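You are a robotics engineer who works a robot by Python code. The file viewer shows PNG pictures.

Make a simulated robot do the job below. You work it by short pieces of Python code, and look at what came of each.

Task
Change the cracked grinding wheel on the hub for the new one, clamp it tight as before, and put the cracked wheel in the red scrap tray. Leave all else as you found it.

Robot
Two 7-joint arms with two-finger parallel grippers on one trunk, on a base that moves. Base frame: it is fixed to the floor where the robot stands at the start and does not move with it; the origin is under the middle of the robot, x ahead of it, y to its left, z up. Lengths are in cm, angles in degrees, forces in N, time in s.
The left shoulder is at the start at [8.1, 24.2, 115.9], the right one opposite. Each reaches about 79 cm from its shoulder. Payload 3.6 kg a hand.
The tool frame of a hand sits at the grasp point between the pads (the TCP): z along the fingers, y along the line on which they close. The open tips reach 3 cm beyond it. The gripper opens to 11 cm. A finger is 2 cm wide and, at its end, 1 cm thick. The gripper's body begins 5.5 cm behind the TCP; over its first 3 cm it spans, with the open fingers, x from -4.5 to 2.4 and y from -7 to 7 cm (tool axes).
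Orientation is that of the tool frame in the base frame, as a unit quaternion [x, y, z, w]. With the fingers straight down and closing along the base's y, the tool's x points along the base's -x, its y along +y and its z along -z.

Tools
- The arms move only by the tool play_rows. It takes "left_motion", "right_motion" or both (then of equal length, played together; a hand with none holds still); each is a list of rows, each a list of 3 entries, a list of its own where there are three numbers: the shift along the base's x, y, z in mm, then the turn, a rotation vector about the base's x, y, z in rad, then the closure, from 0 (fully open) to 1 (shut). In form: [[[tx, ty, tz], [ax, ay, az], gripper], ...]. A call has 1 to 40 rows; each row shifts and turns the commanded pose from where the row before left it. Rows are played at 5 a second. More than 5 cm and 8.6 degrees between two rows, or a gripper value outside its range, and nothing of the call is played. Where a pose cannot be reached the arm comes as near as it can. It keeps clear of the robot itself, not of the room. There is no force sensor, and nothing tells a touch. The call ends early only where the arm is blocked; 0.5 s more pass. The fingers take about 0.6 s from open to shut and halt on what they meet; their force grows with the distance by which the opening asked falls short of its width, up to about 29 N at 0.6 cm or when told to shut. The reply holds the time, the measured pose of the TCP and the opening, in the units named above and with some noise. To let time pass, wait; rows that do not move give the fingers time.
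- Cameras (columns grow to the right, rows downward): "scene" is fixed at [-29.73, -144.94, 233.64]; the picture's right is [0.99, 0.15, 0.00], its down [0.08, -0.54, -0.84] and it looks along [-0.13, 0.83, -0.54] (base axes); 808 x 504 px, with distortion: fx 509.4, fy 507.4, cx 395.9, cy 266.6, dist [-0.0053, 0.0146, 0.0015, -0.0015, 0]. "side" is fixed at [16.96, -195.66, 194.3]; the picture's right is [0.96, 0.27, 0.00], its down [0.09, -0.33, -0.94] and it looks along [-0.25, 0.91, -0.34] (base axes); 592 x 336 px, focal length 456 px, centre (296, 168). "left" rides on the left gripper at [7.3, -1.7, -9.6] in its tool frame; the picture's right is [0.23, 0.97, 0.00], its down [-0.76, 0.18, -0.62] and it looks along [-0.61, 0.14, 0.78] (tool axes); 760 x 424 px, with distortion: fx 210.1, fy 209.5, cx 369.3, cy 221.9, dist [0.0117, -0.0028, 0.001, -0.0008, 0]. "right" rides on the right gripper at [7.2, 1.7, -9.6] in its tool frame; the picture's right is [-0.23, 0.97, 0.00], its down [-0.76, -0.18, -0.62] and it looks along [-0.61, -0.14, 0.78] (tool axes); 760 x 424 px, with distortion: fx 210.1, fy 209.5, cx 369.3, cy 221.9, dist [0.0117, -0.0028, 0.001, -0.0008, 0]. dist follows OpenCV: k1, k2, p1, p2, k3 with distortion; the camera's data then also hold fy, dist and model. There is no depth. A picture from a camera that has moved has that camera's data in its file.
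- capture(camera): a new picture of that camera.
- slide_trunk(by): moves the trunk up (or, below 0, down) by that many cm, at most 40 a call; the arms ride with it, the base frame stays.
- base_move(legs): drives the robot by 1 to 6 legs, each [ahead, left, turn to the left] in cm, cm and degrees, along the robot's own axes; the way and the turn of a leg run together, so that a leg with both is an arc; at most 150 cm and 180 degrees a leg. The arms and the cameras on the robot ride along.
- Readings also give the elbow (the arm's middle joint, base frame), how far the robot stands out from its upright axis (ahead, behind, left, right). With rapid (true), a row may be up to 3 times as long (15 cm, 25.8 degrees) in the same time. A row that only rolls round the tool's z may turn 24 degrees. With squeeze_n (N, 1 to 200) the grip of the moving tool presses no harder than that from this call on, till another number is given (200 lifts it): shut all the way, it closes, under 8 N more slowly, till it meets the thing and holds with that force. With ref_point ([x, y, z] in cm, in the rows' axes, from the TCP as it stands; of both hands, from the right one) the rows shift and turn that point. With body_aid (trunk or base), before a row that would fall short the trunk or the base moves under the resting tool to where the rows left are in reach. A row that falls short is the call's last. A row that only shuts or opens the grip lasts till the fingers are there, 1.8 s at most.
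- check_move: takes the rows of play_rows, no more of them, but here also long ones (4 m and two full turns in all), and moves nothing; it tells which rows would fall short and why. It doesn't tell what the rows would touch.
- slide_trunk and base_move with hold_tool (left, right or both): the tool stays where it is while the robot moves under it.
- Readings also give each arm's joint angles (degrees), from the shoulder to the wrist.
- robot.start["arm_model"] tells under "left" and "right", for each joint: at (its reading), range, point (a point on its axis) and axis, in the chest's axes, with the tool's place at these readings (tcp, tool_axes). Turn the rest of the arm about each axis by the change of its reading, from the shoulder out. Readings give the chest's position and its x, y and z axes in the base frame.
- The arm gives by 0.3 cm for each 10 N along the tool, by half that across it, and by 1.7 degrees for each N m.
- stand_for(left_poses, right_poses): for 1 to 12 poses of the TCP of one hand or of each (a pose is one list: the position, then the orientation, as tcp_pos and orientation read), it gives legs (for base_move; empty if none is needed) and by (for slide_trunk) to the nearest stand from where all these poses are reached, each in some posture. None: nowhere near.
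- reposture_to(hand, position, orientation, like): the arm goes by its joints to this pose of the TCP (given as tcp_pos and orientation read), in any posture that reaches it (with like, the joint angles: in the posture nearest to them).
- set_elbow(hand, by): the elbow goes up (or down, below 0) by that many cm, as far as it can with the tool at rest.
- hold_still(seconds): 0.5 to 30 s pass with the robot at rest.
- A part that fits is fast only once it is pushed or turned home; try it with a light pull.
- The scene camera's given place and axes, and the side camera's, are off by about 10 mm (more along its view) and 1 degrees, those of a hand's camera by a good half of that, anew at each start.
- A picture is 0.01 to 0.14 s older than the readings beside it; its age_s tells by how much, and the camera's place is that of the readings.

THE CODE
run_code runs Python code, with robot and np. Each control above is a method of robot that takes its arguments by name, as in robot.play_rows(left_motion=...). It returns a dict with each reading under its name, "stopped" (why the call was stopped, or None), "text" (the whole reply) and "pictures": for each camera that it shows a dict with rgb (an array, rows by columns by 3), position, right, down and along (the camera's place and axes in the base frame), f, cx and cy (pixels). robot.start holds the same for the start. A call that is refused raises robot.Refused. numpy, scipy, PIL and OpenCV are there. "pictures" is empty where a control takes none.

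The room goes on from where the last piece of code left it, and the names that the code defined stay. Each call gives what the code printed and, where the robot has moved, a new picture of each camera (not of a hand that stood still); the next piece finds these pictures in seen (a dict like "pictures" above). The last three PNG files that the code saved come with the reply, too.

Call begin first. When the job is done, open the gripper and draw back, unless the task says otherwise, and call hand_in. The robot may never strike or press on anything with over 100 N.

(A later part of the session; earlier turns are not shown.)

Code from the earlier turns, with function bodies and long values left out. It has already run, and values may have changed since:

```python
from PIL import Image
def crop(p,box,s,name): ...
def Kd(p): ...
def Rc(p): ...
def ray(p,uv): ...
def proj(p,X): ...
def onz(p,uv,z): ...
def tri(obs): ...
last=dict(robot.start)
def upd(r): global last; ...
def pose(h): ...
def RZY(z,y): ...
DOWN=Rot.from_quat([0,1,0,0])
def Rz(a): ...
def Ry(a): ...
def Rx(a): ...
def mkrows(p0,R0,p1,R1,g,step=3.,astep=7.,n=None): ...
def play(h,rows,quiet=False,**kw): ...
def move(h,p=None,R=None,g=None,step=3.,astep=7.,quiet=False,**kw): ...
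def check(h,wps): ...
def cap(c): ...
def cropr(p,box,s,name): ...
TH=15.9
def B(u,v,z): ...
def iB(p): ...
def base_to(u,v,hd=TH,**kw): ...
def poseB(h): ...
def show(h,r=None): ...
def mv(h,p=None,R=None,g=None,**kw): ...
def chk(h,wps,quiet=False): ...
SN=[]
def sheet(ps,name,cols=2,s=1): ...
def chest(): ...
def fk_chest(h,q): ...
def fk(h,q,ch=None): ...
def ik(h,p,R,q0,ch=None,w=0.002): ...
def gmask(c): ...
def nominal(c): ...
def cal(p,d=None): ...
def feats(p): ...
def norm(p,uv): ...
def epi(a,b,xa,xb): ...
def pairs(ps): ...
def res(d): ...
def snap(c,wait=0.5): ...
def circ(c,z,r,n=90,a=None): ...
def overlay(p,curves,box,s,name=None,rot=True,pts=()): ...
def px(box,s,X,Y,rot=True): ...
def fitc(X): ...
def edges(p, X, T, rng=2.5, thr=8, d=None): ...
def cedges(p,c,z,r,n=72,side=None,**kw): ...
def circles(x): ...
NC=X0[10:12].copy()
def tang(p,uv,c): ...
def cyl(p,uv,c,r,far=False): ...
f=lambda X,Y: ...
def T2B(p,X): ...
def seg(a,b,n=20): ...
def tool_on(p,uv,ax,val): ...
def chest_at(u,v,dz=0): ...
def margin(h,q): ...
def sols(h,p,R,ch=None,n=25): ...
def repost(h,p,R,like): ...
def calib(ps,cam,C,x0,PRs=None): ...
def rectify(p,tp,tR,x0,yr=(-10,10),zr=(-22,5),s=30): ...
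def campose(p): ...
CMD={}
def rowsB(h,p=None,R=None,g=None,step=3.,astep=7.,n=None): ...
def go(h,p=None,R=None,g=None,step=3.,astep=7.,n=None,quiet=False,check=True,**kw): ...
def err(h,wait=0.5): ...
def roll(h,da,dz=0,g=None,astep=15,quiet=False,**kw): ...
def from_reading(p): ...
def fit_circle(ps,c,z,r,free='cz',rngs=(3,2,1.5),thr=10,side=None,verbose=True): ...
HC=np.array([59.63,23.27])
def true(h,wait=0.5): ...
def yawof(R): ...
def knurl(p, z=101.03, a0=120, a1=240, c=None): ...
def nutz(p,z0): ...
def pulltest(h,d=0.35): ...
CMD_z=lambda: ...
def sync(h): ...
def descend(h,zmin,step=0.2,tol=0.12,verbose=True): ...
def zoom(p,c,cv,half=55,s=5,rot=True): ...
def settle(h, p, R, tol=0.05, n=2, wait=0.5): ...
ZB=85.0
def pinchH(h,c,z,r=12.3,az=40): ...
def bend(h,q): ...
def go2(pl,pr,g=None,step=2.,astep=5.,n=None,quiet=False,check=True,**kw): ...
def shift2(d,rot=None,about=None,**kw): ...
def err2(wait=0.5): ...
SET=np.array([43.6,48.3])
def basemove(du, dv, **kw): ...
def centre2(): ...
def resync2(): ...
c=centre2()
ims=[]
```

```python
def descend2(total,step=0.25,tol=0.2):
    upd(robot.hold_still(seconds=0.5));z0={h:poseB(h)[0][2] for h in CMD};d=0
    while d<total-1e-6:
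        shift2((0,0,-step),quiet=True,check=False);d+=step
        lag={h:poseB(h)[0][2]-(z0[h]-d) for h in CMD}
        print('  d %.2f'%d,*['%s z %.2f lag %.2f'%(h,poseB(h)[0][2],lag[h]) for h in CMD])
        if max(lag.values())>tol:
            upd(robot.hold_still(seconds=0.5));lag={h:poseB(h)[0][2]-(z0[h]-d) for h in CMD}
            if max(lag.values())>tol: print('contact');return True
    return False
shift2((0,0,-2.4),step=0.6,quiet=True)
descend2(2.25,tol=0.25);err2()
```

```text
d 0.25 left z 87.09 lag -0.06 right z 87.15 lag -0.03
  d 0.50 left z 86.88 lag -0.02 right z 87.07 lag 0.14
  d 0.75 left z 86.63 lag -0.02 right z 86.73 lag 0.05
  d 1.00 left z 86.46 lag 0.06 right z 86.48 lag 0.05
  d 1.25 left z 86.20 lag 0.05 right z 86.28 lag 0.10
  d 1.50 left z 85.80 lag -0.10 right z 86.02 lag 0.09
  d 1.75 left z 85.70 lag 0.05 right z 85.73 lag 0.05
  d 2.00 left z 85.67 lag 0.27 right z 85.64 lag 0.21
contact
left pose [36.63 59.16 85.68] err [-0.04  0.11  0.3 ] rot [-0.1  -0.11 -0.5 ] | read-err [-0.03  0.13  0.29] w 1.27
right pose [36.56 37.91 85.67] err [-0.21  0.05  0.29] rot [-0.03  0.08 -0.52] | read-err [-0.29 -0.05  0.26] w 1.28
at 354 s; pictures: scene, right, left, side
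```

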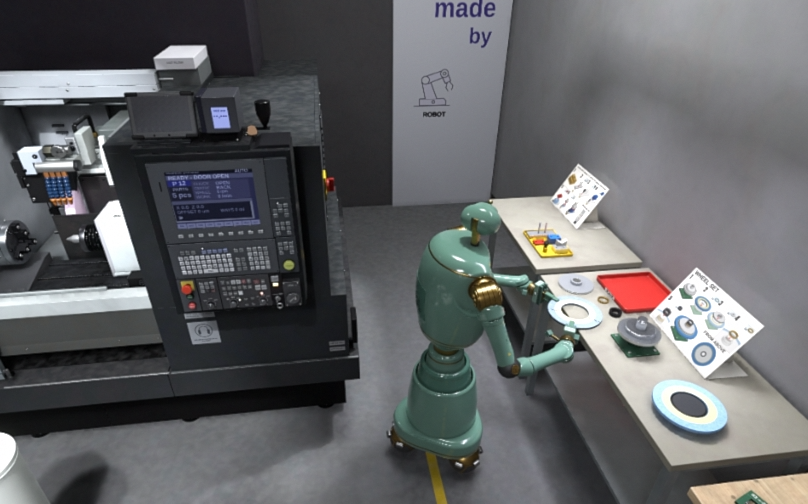

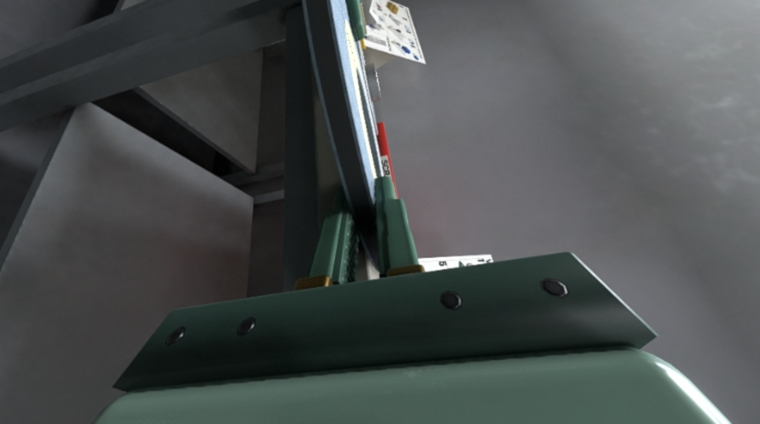

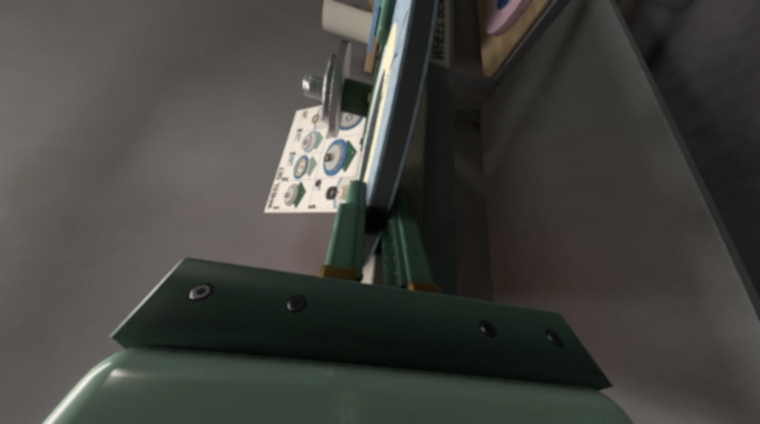

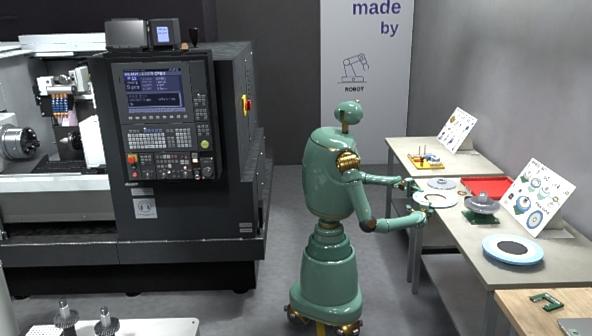

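```python
OC=centre2()[:2];print(OC)
go2(None,None,g=0.82,quiet=True);robot.hold_still(seconds=1)
go2(None,None,g=0.66,quiet=True)
sync('left');sync('right');O1=SN[-2:]
def back2(d,**kw):
    go2(*[(CMD[h][0]-CMD[h][1].as_matrix()[:,2]*d,CMD[h][1]) for h in('left','right')],**kw)
back2(5.5,step=1,quiet=True)
shift2((0,0,14),step=2)
O2=[snap('left'),snap('right')]
for p in O2: fit_circle([p],OC,86.32,12.5,'c');fit_circle([p],OC,86.32,9.32,'c')
```

```text
[43.22 48.51]
sync left [36.62 59.11 85.47]
sync right [36.4  37.79 85.47]
left p [33.64 63.93 99.48] z [0.521, -0.853, -0.002] y [-0.011, -0.004, -1.0] w 3.71 J [26.1, 44.2, -24.8, 111.2, 121.0, -33.1, 37.7] t 363.7 
right p [33.54 33.15 99.39] z [0.526, 0.85, -0.014] y [0.012, 0.009, 1.0] w 3.68 J [25.6, 45.4, -24.3, 112.0, 120.1, -32.7, 38.9] t 363.7 
c [42.99 48.46] z 86.32 r 12.50 n 49 med 0.13
c [43.03 48.37] z 86.32 r 9.32 n 60 med 0.15
c [43.22 48.29] z 86.32 r 12.50 n 49 med 0.16
c [43.27 48.37] z 86.32 r 9.32 n 58 med 0.25
at 365 s; pictures: scene, right, left, side
```

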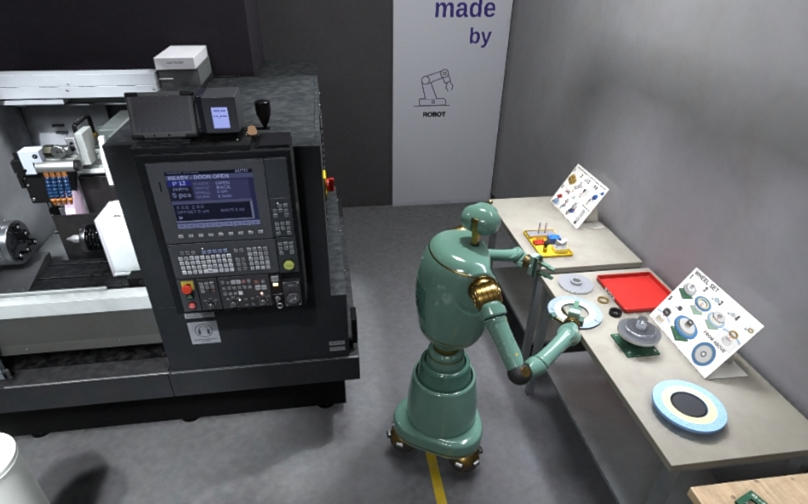

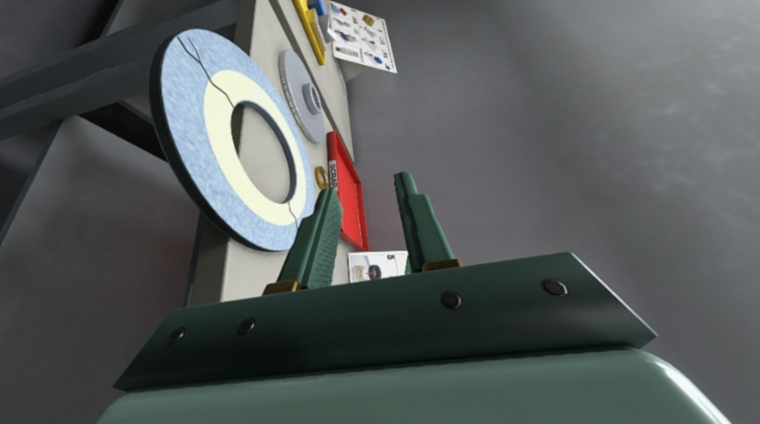

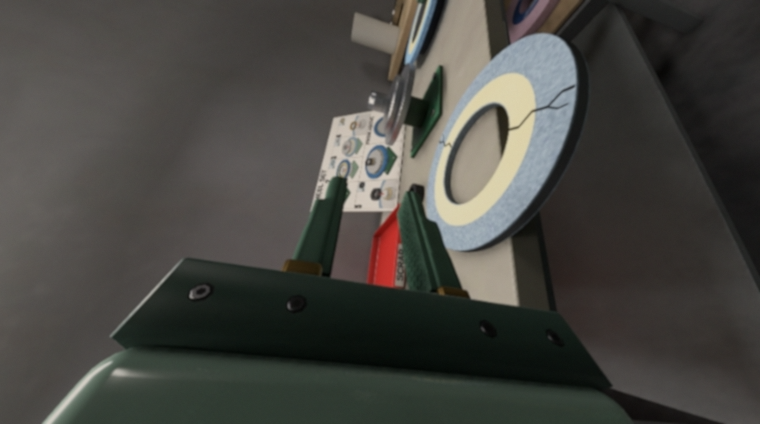

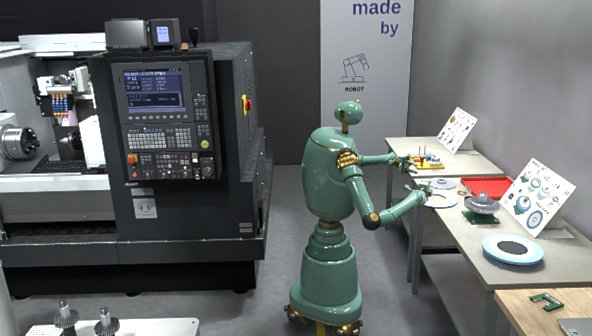

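```python
OC=np.array([43.2,48.4])
basemove(0,NC[1]-48.6);sync('left');sync('right')
N1_=[snap('left'),snap('right')]
shift2((0,0,-13.4),step=2)
N2_=[snap('left'),snap('right')]
cv=[circ(NC,89.4,12.5),circ(NC,88.1,12.5),circ(NC,85,9.0)]
Image.fromarray(np.hstack([overlay(p,cv,(270,30,470,300),3.5,rot=False) for p in N2_])).save('a.png')
for p in N1_: fit_circle([p],NC,89.4,12.5,'c');fit_circle([p],NC,89.4,9.32,'c')
```

```text
base [-18.59 -14.62   0.  ] 16.1 None
sync left [33.42  0.8  99.43]
sync right [ 33.46 -29.94  99.48]
left p [33.53  0.83 86.15] z [0.523, -0.852, 0.002] y [-0.009, -0.008, -1.0] w 3.71 J [16.7, 28.3, -18.3, 91.2, 132.8, -49.0, 12.3] t 373.5 
right p [ 33.38 -29.88  86.02] z [0.522, 0.853, -0.012] y [0.012, 0.007, 1.0] w 3.68 J [16.0, 29.2, -17.9, 92.2, 132.0, -48.3, 12.9] t 373.5 
c [ 58.57 -14.87] z 89.40 r 12.50 n 64 med 0.26
c [ 58.6  -14.83] z 89.40 r 9.32 n 60 med 0.23
c [ 58.29 -15.03] z 89.40 r 12.50 n 67 med 0.36
c [ 58.28 -15.26] z 89.40 r 9.32 n 59 med 0.21
at 375 s; pictures: scene, right, left, side, a.png
```

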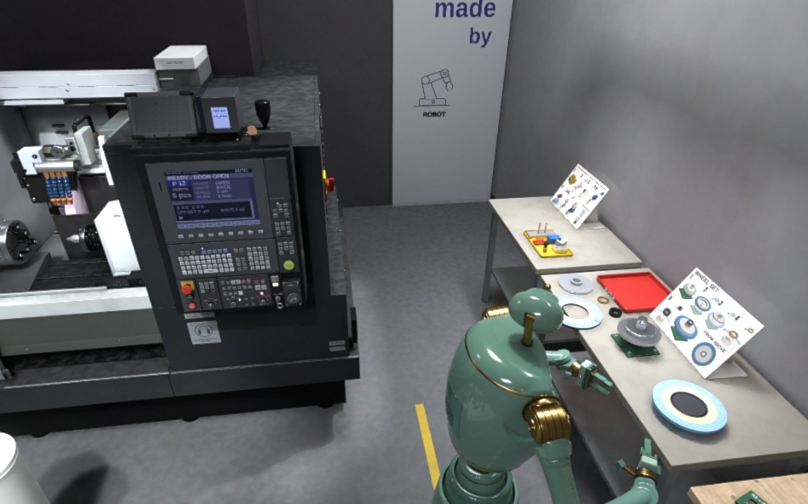

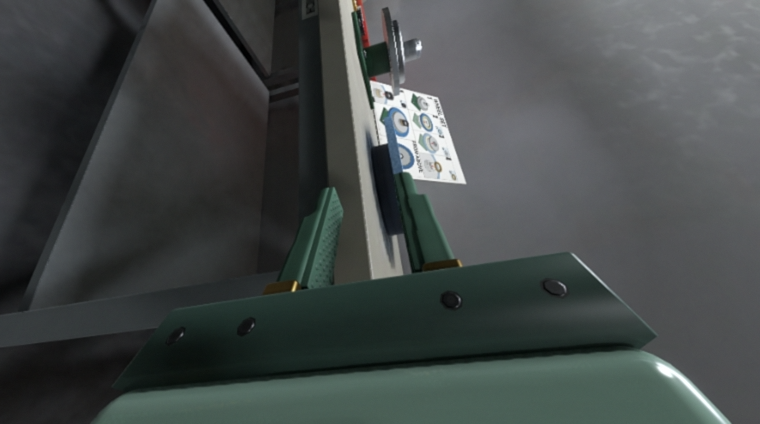

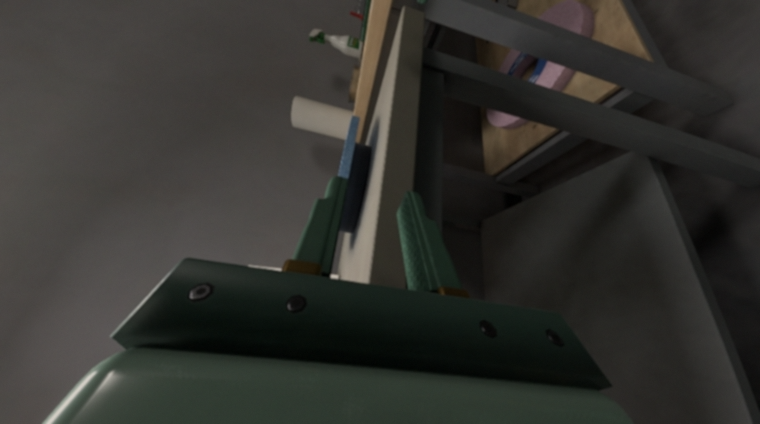

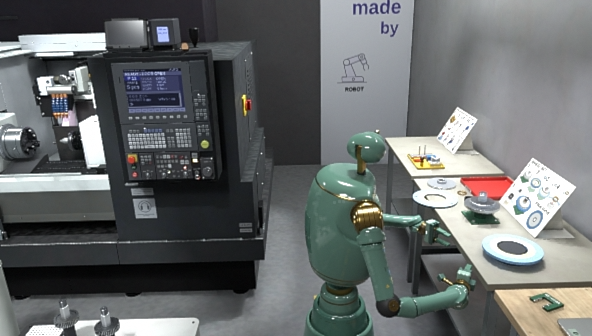

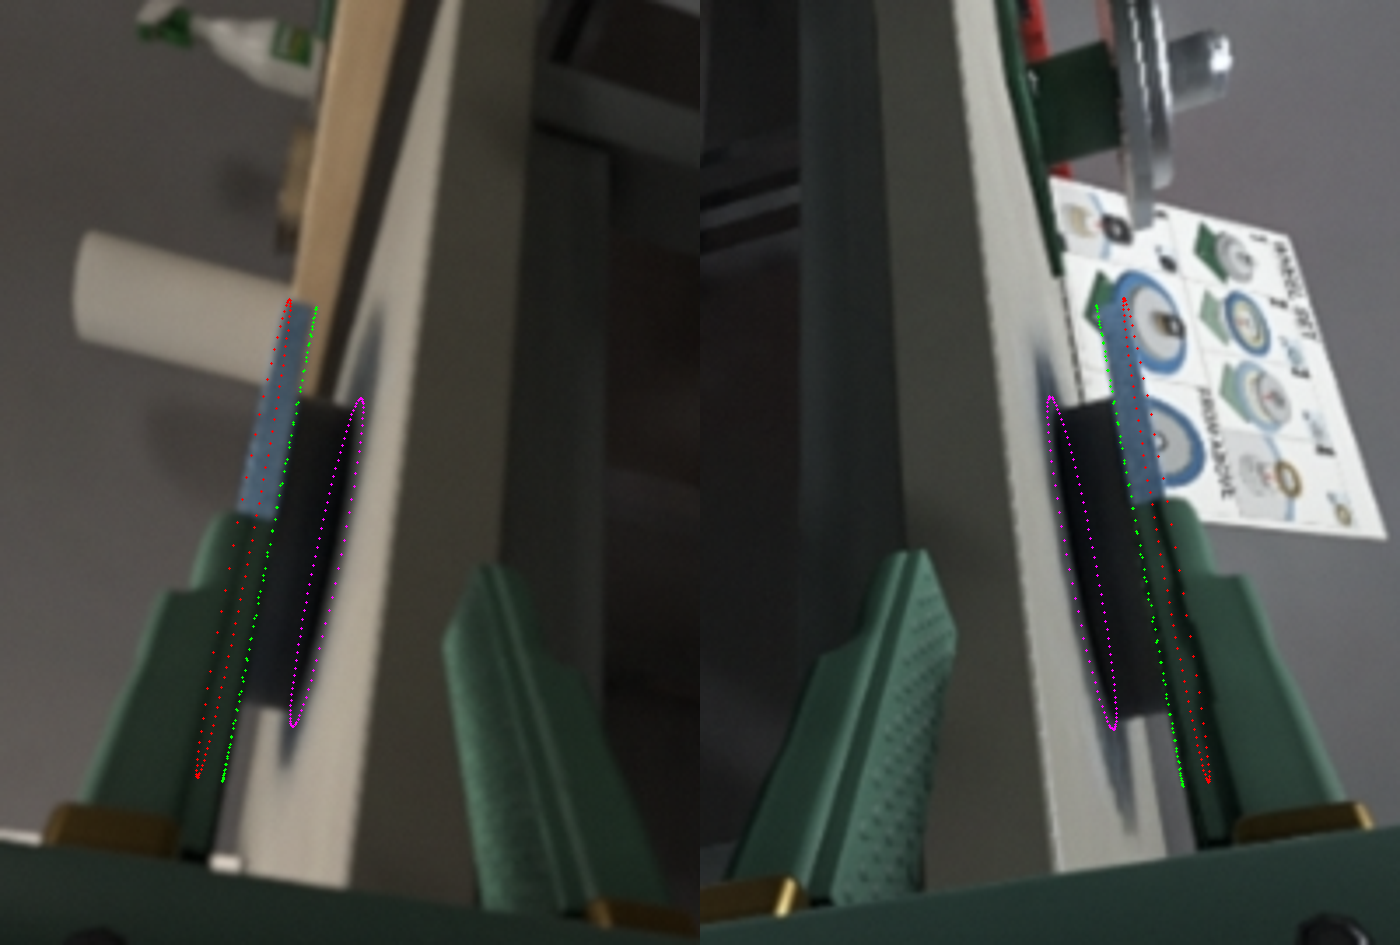

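```python
THT=28;PHI=16;LT=2.9
def pinchT(h,c,zb,ext=1.6,back=0,th=THT,phi=PHI):
    sg=1 if h=='left' else -1;t=np.radians(th)
    R=Rz(phi)*Rx(-(90-th)*sg)*DOWN;zt=R.as_matrix()[:,2];n=-sg*R.as_matrix()[:,1]
    out=Rz(phi).apply([0,sg,0]);a=(ext+1.3*np.sin(t))/np.cos(t);w=a*np.sin(t)+1.3*np.cos(t)
    E=np.r_[c,zb]+12.5*out
    return E+n*w/2-zt*(LT-ext+back),R
for ub,dv in((4,-3),(4,-7),(0,-5)):
  ch=chest_at(ub,NC[1]+dv)
  for h in('left','right'):
    q=np.array([50,35,-35,95,120,-70,50.]);o=[]
    for zb in(103,93.45,88):
        q,e=ik(h,*pinchT(h,NC,zb),q,ch);pts=fk(h,q,ch)[2]
        o.append(f"{np.round(q).astype(int).tolist()} e{e:.1f} el{np.round(pts[3]).astype(int).tolist()}")
    print(ub,dv,h,' | '.join(o),'wrist',pts[5])
print(pinchT('left',NC,88)[0],pinchT('right',NC,88)[0])
# next bench
print('wood corner',tri([(cal(SN[6]),(300,208)),(cal(SN[5]),(243,206)),(cal(SN[4]),(191,203))]))
print('roll top',tri([(cal(SN[5]),(186,281)),(cal(SN[4]),(115,292))]))
for z in(88,90): print('green thing',onz(cal(SN[6]),(114,187),z),onz(cal(SN[6]),(5,165),z))
```

```text
4 -3 left [55, 50, -35, 110, 122, -71, 75] e0.0 el[28, 30, 103] | [42, 47, -35, 105, 117, -65, 61] e0.0 el[26, 28, 99] | [37, 44, -35, 100, 115, -63, 52] e0.0 el[25, 27, 97] wrist [50.44 13.94 98.55]
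4 -3 right [77, 24, -45, 60, 151, -112, 55] e0.0 el[40, -52, 107] | [69, 21, -45, 54, 145, -110, 42] e0.0 el[39, -51, 103] | [66, 18, -44, 46, 142, -109, 34] e0.0 el[39, -49, 101] wrist [ 66.92 -43.5   98.55]
4 -7 left [52, 55, -32, 107, 129, -73, 69] e0.0 el[27, 27, 104] | [40, 51, -32, 103, 124, -68, 55] e0.0 el[24, 26, 100] | [35, 48, -32, 98, 122, -66, 47] e0.0 el[24, 25, 98] wrist [50.44 13.94 98.55]
4 -7 right [77, 19, -46, 60, 147, -108, 55] e0.0 el[41, -54, 107] | [69, 17, -45, 54, 141, -106, 43] e0.0 el[40, -53, 103] | [66, 14, -45, 46, 138, -105, 34] e0.0 el[39, -51, 101] wrist [ 66.92 -43.5   98.55]
0 -5 left [59, 47, -36, 98, 126, -76, 69] e0.0 el[26, 26, 103] | [47, 44, -35, 94, 122, -71, 56] e0.0 el[24, 25, 99] | [43, 41, -35, 89, 121, -70, 47] e0.0 el[23, 24, 97] wrist [50.44 13.94 98.55]
0 -5 right [83, 12, -41, 37, 147, -121, 50] e0.0 el[39, -48, 110] | [80, 7, -42, 22, 142, -117, 33] e0.0 el[38, -46, 108] | [79, 4, -42, 11, 139, -114, 21] e0.9 el[38, -44, 107] wrist [ 65.89 -43.53  98.88]
[55.07 -2.18 89.64] [ 62.3  -27.37  89.64]
wood corner (array([101.69, -46.15,  88.  ]), [0.11, 0.3, 0.23])
roll top (array([ 92.42, -63.09, 113.63]), [0.33, 0.33])
green thing [ 61.21 -61.85  88.  ] [ 50.25 -61.6   88.  ]
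green thing [ 57.98 -56.55  90.  ] [ 48.18 -56.33  90.  ]
at 375 s; pictures: none, as the robot has not moved
```

```python
shift2((0,0,21),step=2.5,quiet=True)
basemove(23.4,-5.2);sync('left');sync('right')
go2(pinchT('left',NC,101,back=3),pinchT('right',NC,101,back=3),g=0.67)
err2();NA=SN[-2:]
for p in NA: fit_circle([p],NC,89.3,12.5,'c');fit_circle([p],NC,89.3,9.32,'c');fit_circle([p],NC,89.3,9.32,'cz')
print(iB(last['left_elbow']),iB(last['right_elbow']))
```

```text
base [  4.88 -19.43   0.  ] 16.0 None
sync left [ 56.96  -4.45 107.12]
sync right [ 57.03 -35.07 107.05]
left p [ 54.4    0.47 104.07] z [0.242, -0.849, -0.471] y [-0.129, 0.453, -0.882] w 3.71 J [53.7, 61.7, -38.3, 110.4, 132.1, -66.1, 63.4] t 385.3 
right p [ 62.93 -29.96 104.16] z [-0.243, 0.85, -0.468] y [-0.126, 0.45, 0.884] w 3.68 J [78.4, 26.4, -51.4, 61.0, 154.4, -108.5, 51.2] t 385.3 
left pose [ 54.45   0.43 104.05] err [0.11 0.07 0.01] rot [ 0.06  0.01 -0.12] | read-err [0.05 0.09 0.03] w 3.71
right pose [ 62.97 -29.96 104.23] err [-0.06 -0.04  0.19] rot [ 0.01  0.12 -0.28] | read-err [-0.07 -0.03  0.14] w 3.68
c [ 58.82 -14.81] z 89.30 r 12.50 n 59 med 0.15
c [ 58.82 -14.88] z 89.30 r 9.32 n 67 med 0.13
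c [ 58.83 -14.91] z 89.25 r 9.32 n 67 med 0.13
c [ 58.63 -14.75] z 89.30 r 12.50 n 58 med 0.25
c [ 58.66 -14.7 ] z 89.30 r 9.32 n 66 med 0.26
c [ 58.7  -14.81] z 89.43 r 9.32 n 67 med 0.12
[ 25.87  30.99 106.22] [ 40.6  -55.55 107.42]
at 386 s; pictures: scene, right, left, side
```

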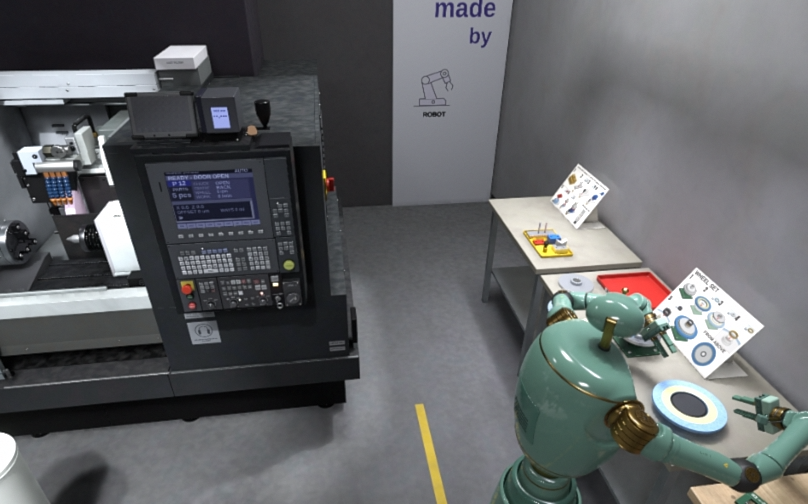

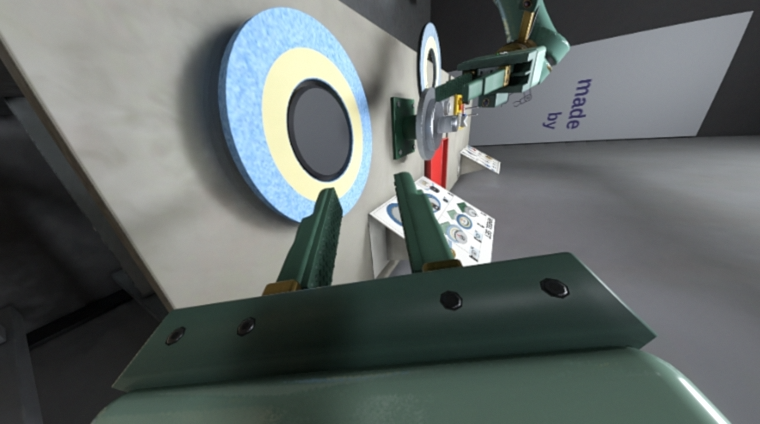

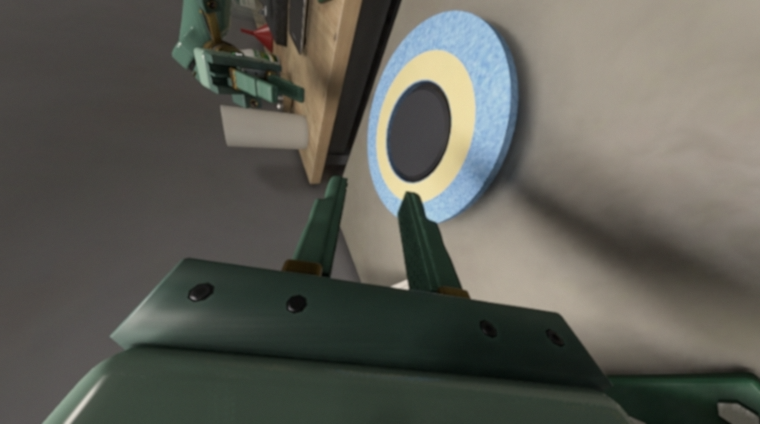

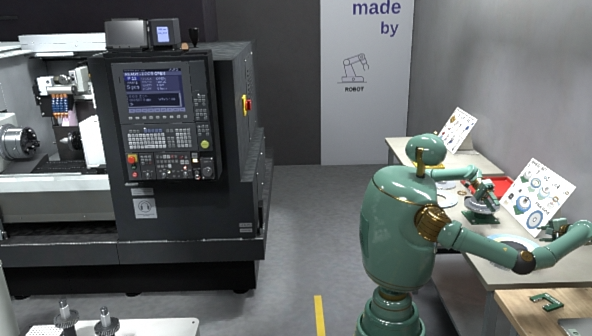

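```python
NC=np.array([58.72,-14.8])
CMD['right']=(CMD['right'][0]+[-0.05,-0.03,0.15],CMD['right'][1]);CMD['left']=(CMD['left'][0]+[0.08,0.07,0],CMD['left'][1])
for zb in(93,90.5,89,88):
    go2(pinchT('left',NC,zb,back=3),pinchT('right',NC,zb,back=3),step=1.0,quiet=True)
    a,b=err2()
    if max(np.abs(a[0]).max(),np.abs(b[0]).max())>0.4: break
show('left');show('right');print(iB(last['left_elbow']),iB(last['right_elbow']))
cv=[circ(NC,89.3,12.5),circ(NC,88.0,12.5),circ(NC,89.3,9.32)]
Image.fromarray(np.hstack([overlay(p,cv,(270,0,470,300),3,rot=False) for p in SN[-2:]])).save('a.png')
crop(snap('side',0),(450,190,592,290),7,'b.png')
```

```text
left pose [54.29  0.36 95.97] err [-0.09  0.02 -0.08] rot [ 0.06 -0.04 -0.12] | read-err [-0.07  0.05 -0.01] w 3.71
right pose [ 63.17 -29.87  96.04] err [ 0.11  0.07 -0.01] rot [ 0.05  0.06 -0.25] | read-err [ 0.14  0.1  -0.09] w 3.68
left pose [54.3   0.41 93.59] err [-0.08  0.07  0.05] rot [ 0.02 -0.05 -0.18] | read-err [-0.02  0.12  0.1 ] w 3.71
right pose [ 63.17 -29.98  93.49] err [ 0.1  -0.04 -0.05] rot [ 0.03  0.08 -0.25] | read-err [ 0.16 -0.12 -0.08] w 3.68
left pose [54.36  0.39 92.04] err [-0.02  0.04 -0.  ] rot [-0.04 -0.06 -0.19] | read-err [ 0.    0.07 -0.04] w 3.71
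right pose [ 63.04 -29.95  92.08] err [-0.03 -0.01  0.04] rot [ 0.08  0.06 -0.25] | read-err [-0.1  -0.04 -0.03] w 3.68
left pose [54.27  0.32 91.04] err [-0.11 -0.02 -0.  ] rot [ 0.04 -0.03 -0.17] | read-err [-0.05  0.02 -0.05] w 3.71
right pose [ 63.07 -29.91  91.03] err [ 0.01  0.04 -0.02] rot [ 0.05  0.12 -0.23] | read-err [ 0.04  0.05 -0.02] w 3.68
left p [54.33  0.36 91.  ] z [0.241, -0.849, -0.469] y [-0.127, 0.452, -0.883] w 3.71 J [38.3, 55.9, -39.0, 102.6, 126.9, -59.0, 44.2] t 394.7 
right p [ 63.11 -29.89  91.02] z [-0.24, 0.85, -0.469] y [-0.125, 0.452, 0.883] w 3.68 J [68.0, 21.1, -50.0, 49.0, 146.5, -106.2, 33.9] t 394.7 
[ 23.88  29.22 100.61] [ 39.63 -52.88 102.32]
at 395 s; pictures: scene, right, left, side, a.png, b.png
```

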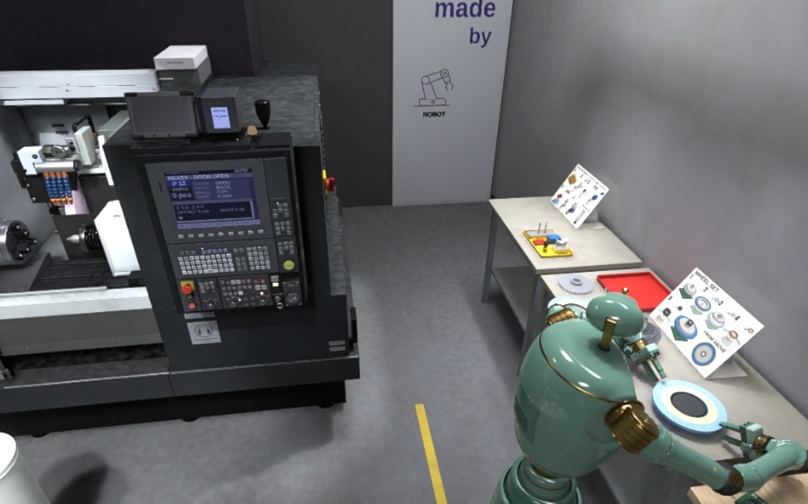

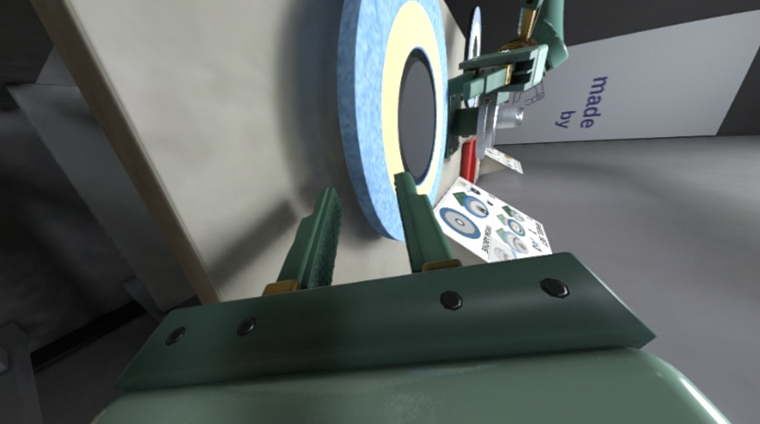

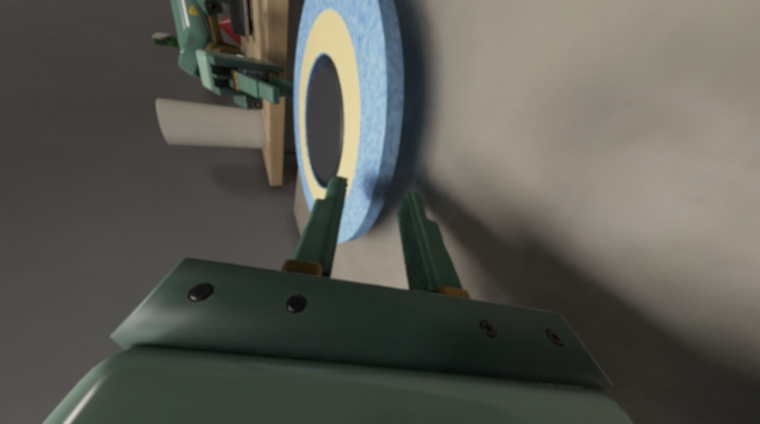

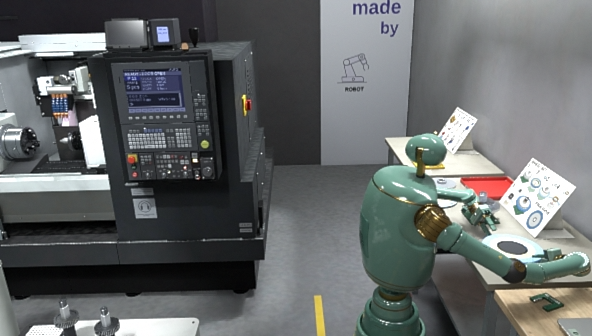

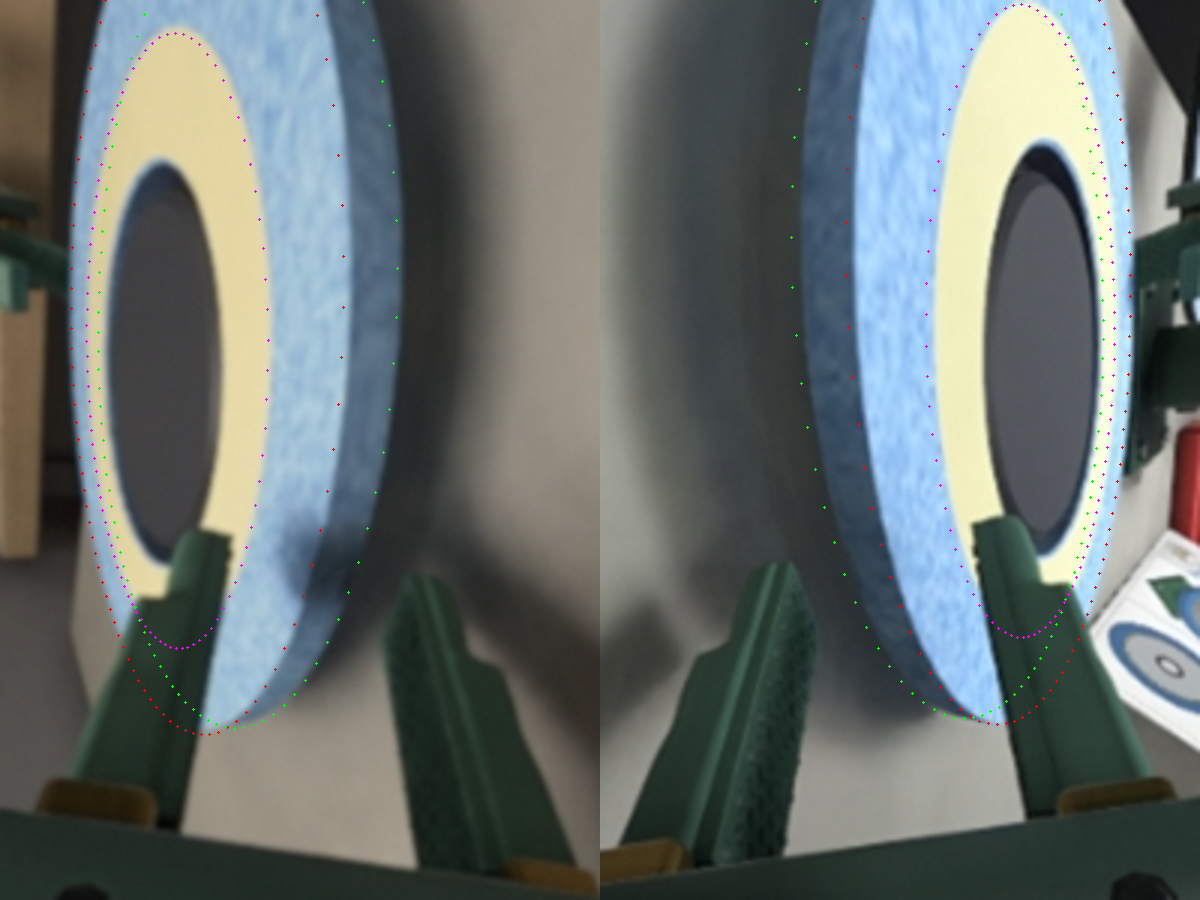

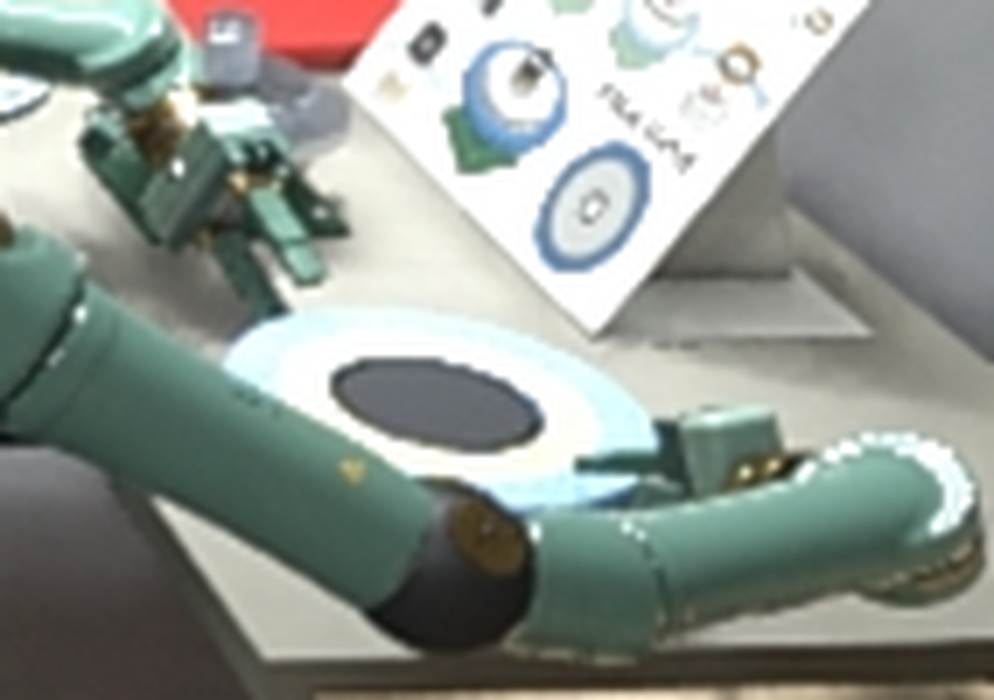

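```python
go2(pinchT('left',NC,88,back=1),pinchT('right',NC,88,back=1),step=0.6,quiet=True);err2()
go2(pinchT('left',NC,88),pinchT('right',NC,88),step=0.4,quiet=True);err2();NP0=SN[-2:]
T0={h:true(h) for h in CMD}
go2(None,None,g=0.765,quiet=True);err2()
go2(None,None,g=1,quiet=True,squeeze_n=20);err2();NP1=SN[-2:]
Image.fromarray(np.hstack([overlay(p,[],(290,120,450,300),4.5,rot=False) for p in NP1])).save('a.png')
```

```text
left pose [54.78 -1.29 90.11] err [-0.09  0.07  0.01] rot [ 0.07 -0.09 -0.19] | read-err [-0.05  0.05 -0.05] w 3.71
right pose [ 62.61 -28.36  90.12] err [ 0.03 -0.12  0.02] rot [ 0.05  0.08 -0.28] | read-err [-0.02 -0.1  -0.04] w 3.68
left pose [55.1  -2.13 89.62] err [-0.    0.08 -0.02] rot [ 0.09 -0.05 -0.17] | read-err [-0.03  0.07  0.03] w 3.71
right pose [ 62.4  -27.43  89.62] err [ 0.07 -0.03 -0.02] rot [ 0.06  0.09 -0.22] | read-err [ 0.11 -0.01  0.  ] w 3.68
left pose [55.02 -2.09 89.57] err [-0.09  0.11 -0.06] rot [ 0.06 -0.08 -0.15] | read-err [-0.09  0.1  -0.09] w 2.58
right pose [ 62.43 -27.42  89.57] err [ 0.1  -0.03 -0.07] rot [0.07 0.08 0.24] | read-err [ 0.16  0.04 -0.12] w 2.59
left pose [55.06 -2.18 89.62] err [-0.05  0.03 -0.01] rot [-0.95 -0.19 -0.02] | read-err [-0.1   0.03  0.04] w 2.25
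right pose [ 62.36 -27.47  89.59] err [ 0.03 -0.08 -0.04] rot [0.87 0.25 0.06] | read-err [-0.05 -0.13 -0.11] w 2.25
at 404 s; pictures: scene, right, left, side, a.png
```

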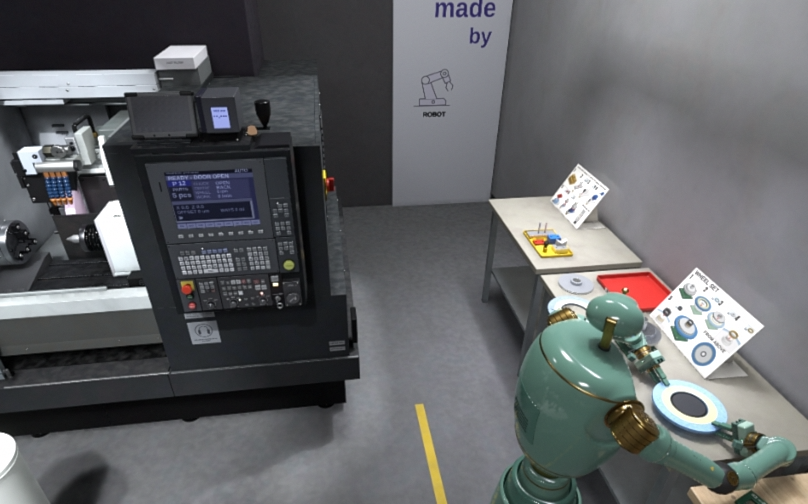

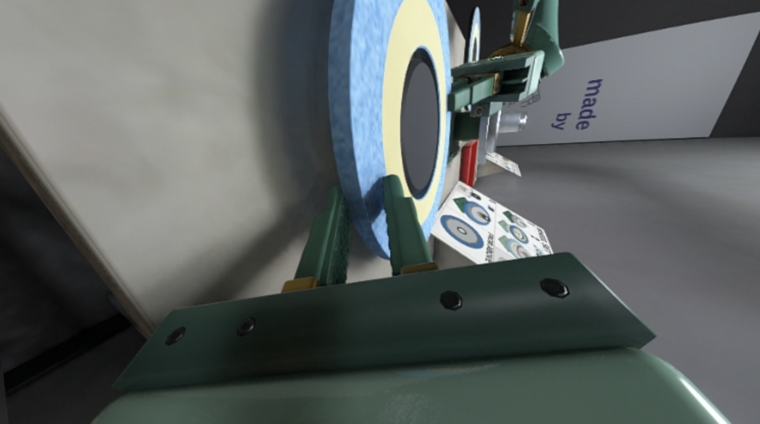

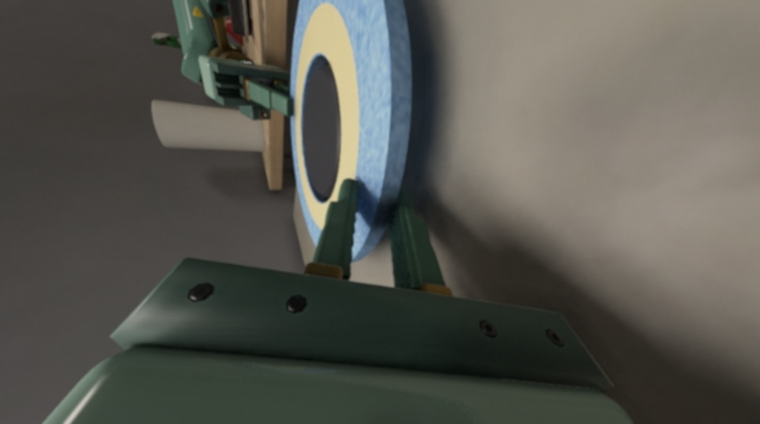

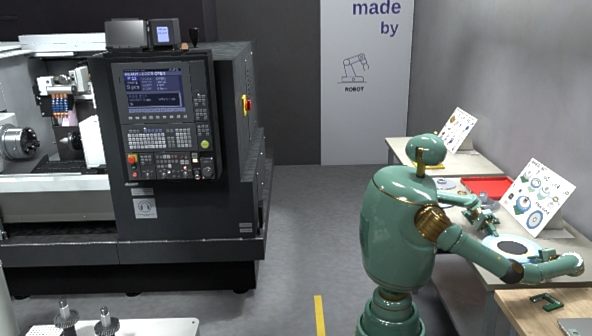

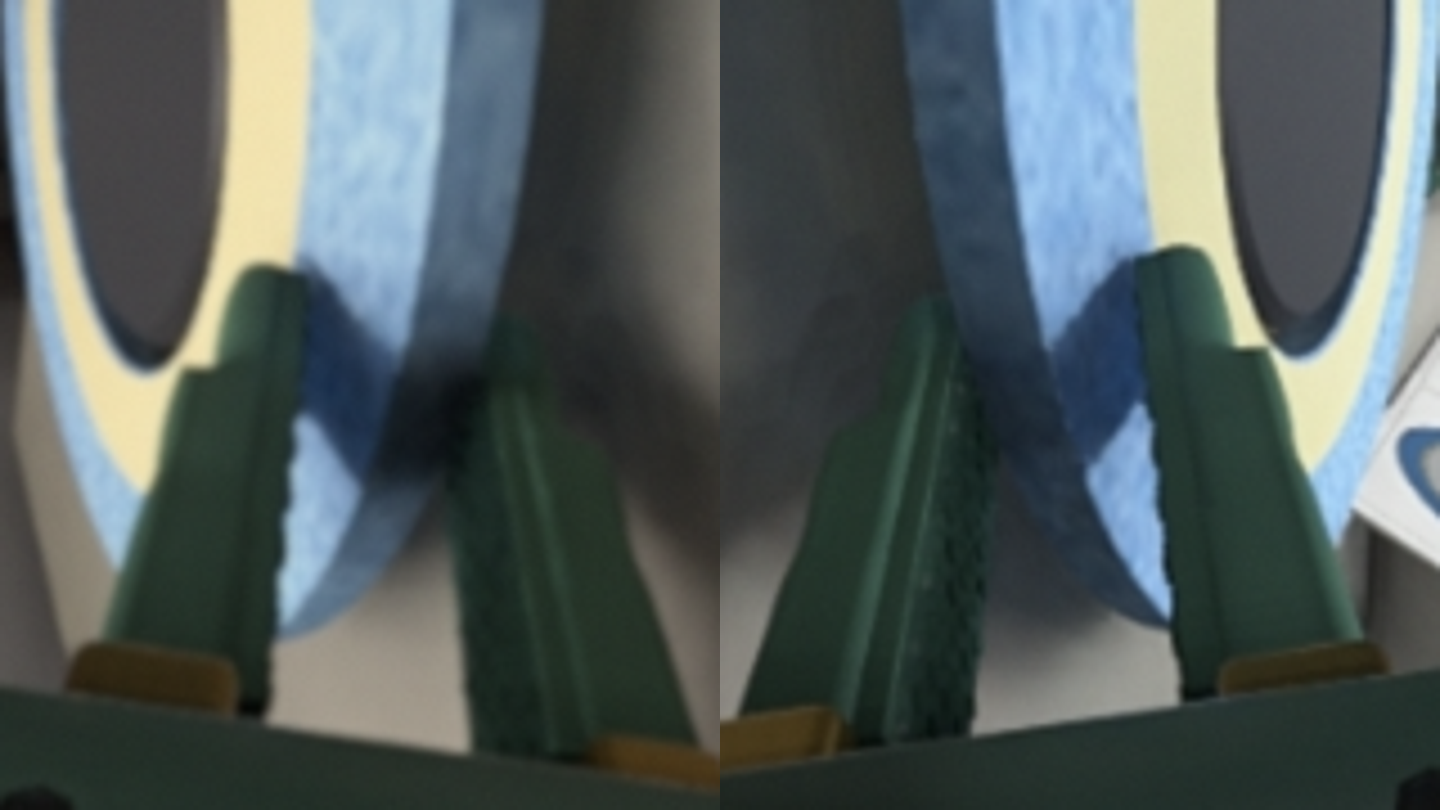

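```python
T1={h:true(h) for h in CMD}
for dz in(0.5,0.7,1.0,1.5):
    shift2((0,0,dz),step=0.25,quiet=True);a,b=err2()
    if min(a[0][2],b[0][2])<-0.55 or min(last['left_grip_width'],last['right_grip_width'])<2.0: print('trouble');break
NP2=SN[-2:]
Image.fromarray(np.hstack([overlay(p,[],(290,0,470,300),2.2,rot=False) for p in (NP1[0],NP2[0],NP1[1],NP2[1])])).save('a.png')
```

```text
left pose [55.03 -2.15 90.03] err [-0.08  0.05 -0.1 ] rot [-0.65  0.07 -0.19] | read-err [-0.05  0.13 -0.16] w 2.25
right pose [ 62.38 -27.47  90.01] err [ 0.04 -0.08 -0.13] rot [ 0.52  0.23 -0.06] | read-err [ 0.03 -0.08 -0.2 ] w 2.23
left pose [55.09 -2.12 90.74] err [-0.02  0.09 -0.09] rot [-0.77 -0.03 -0.08] | read-err [-0.04  0.09 -0.12] w 2.25
right pose [ 62.49 -27.48  90.65] err [ 0.16 -0.08 -0.19] rot [0.45 0.26 0.01] | read-err [ 0.1  -0.11 -0.26] w 2.23
left pose [55.12 -2.14 91.6 ] err [ 0.01  0.06 -0.24] rot [-0.64  0.01 -0.04] | read-err [-0.    0.12 -0.22] w 2.26
right pose [ 62.42 -27.39  91.66] err [ 0.08  0.01 -0.17] rot [ 0.42  0.21 -0.01] | read-err [ 0.09  0.08 -0.18] w 2.23
left pose [54.98 -2.03 93.33] err [-0.12  0.18 -0.01] rot [-0.38  0.04  0.03] | read-err [-0.12  0.15 -0.01] w 2.27
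right pose [ 62.52 -27.44  93.25] err [ 0.19 -0.05 -0.08] rot [0.09 0.33 0.07] | read-err [ 0.21 -0.09 -0.11] w 2.28
at 413 s; pictures: scene, right, left, side, a.png
```

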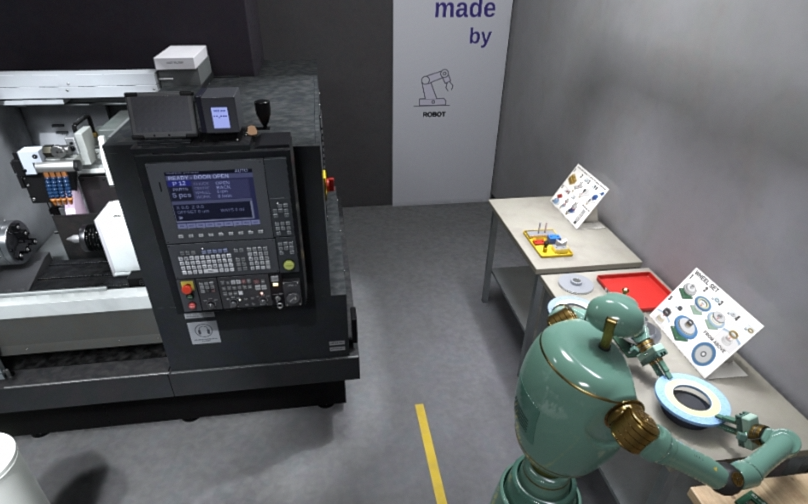

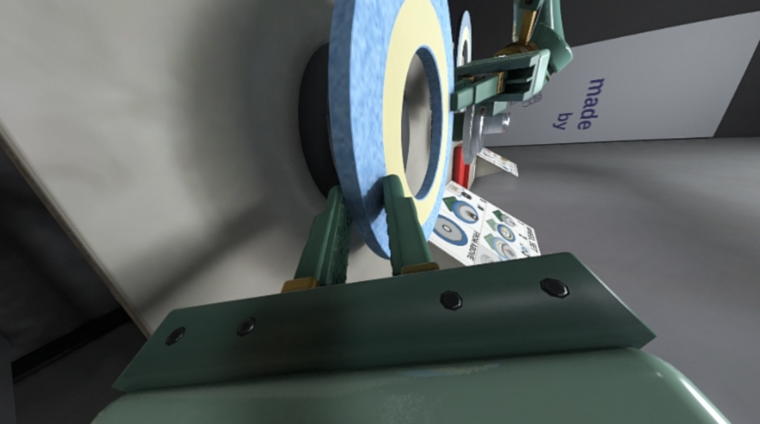

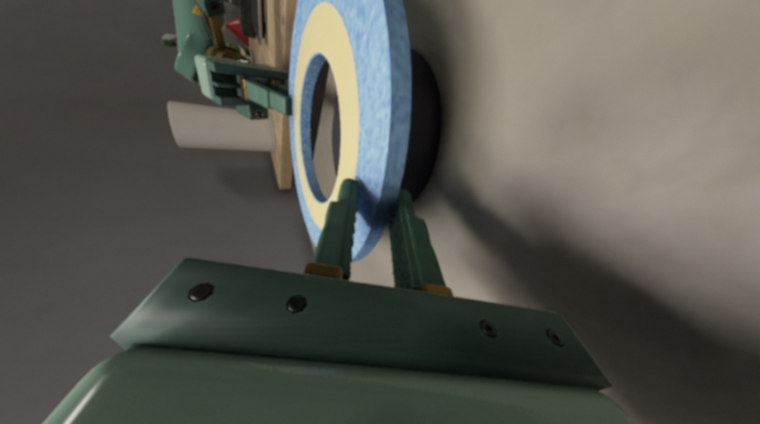

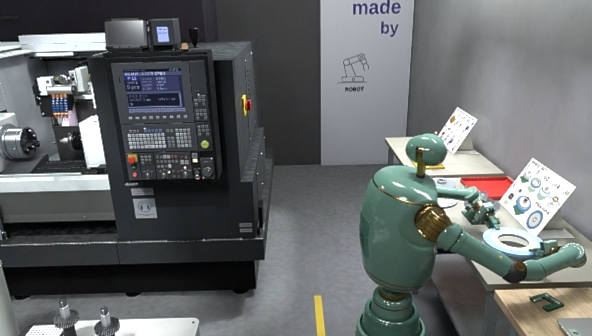

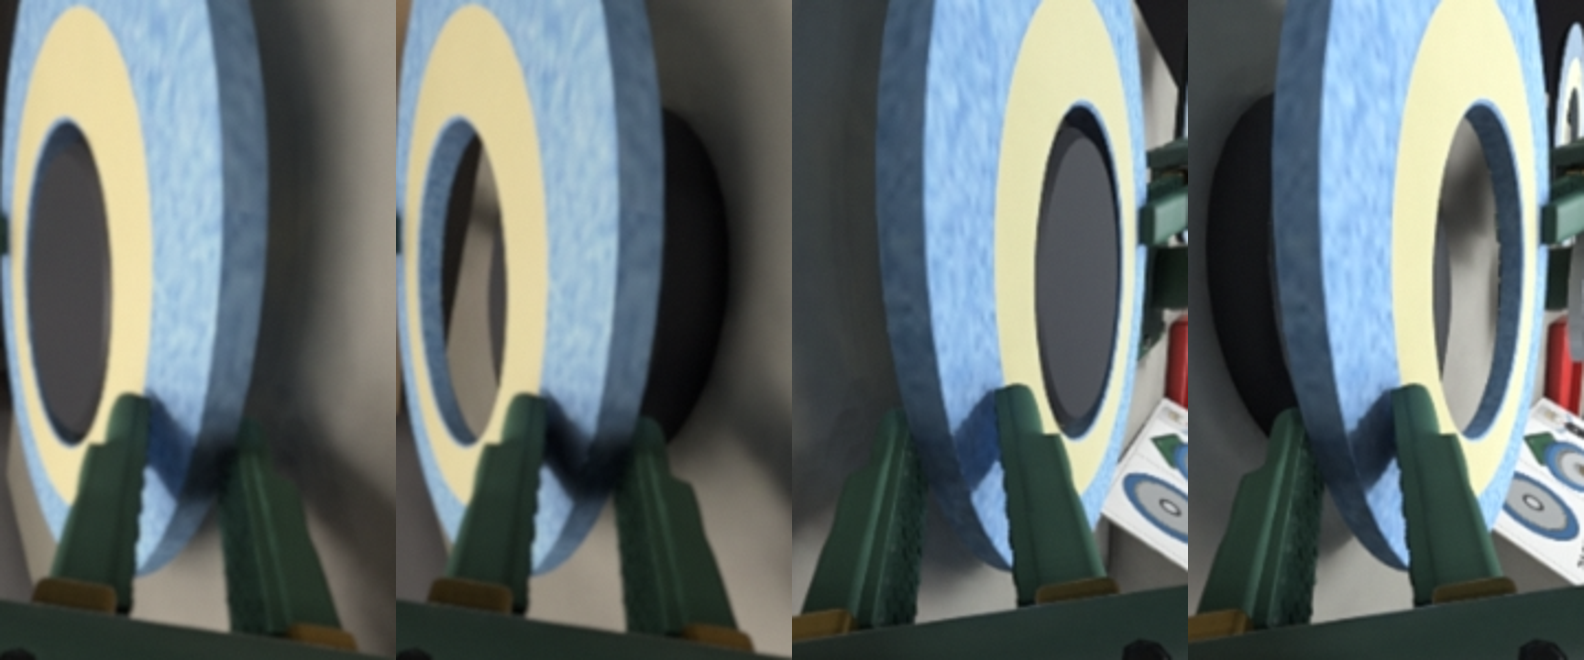

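```python
MID0=np.mean([T1[h][0] for h in T1],0);WOFF=np.r_[NC,88.0]-MID0;print(WOFF)
def wheel_now(wait=0.5):
    t={h:true(h,wait) for h in CMD};m=np.mean([t[h][0] for h in t],0)+WOFF
    print('wheel bottom centre',m,'dz L-R %.2f'%(t['left'][0][2]-t['right'][0][2]),'sep %.2f'%np.linalg.norm(t['left'][0]-t['right'][0]),'w',last['left_grip_width'],last['right_grip_width'],
      'rot',[np.degrees((t[h][1]*T1[h][1].inv()).as_rotvec()) for h in t]);return m
shift2((0,0,11.3),step=0.7,quiet=True);wheel_now()
basemove(0.6,19);wheel_now()
m=wheel_now()
basemove(*(HC-m[:2]));resync2();wheel_now()
```

```text
[ 0.01  0.03 -1.61]
wheel bottom centre [ 58.85 -14.76 102.88] dz L-R -0.05 sep 26.34 w 2.27 2.23 rot [array([ 1.03, -0.01,  0.26]), array([-0.78, -0.04,  0.05])]
base [ 5.3  -0.47  0.  ] 16.3 None
wheel bottom centre [ 59.27   4.18 102.95] dz L-R 0.11 sep 26.45 w 2.27 2.23 rot [array([ 1.01, -0.  ,  0.23]), array([-0.79, -0.02,  0.09])]
wheel bottom centre [ 59.28   4.18 102.95] dz L-R 0.11 sep 26.43 w 2.27 2.23 rot [array([ 1.01, -0.  ,  0.23]), array([-0.79, -0.02,  0.09])]
base [ 5.49 18.05  0.  ] 16.5 None
offset [ 0.33  0.09 -0.15]
wheel bottom centre [ 59.65  23.29 102.88] dz L-R 0.01 sep 26.54 w 2.27 2.23 rot [array([ 0.97, -0.04,  0.21]), array([-0.83, -0.06,  0.02])]
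at 426 s; pictures: scene, right, left, side
```

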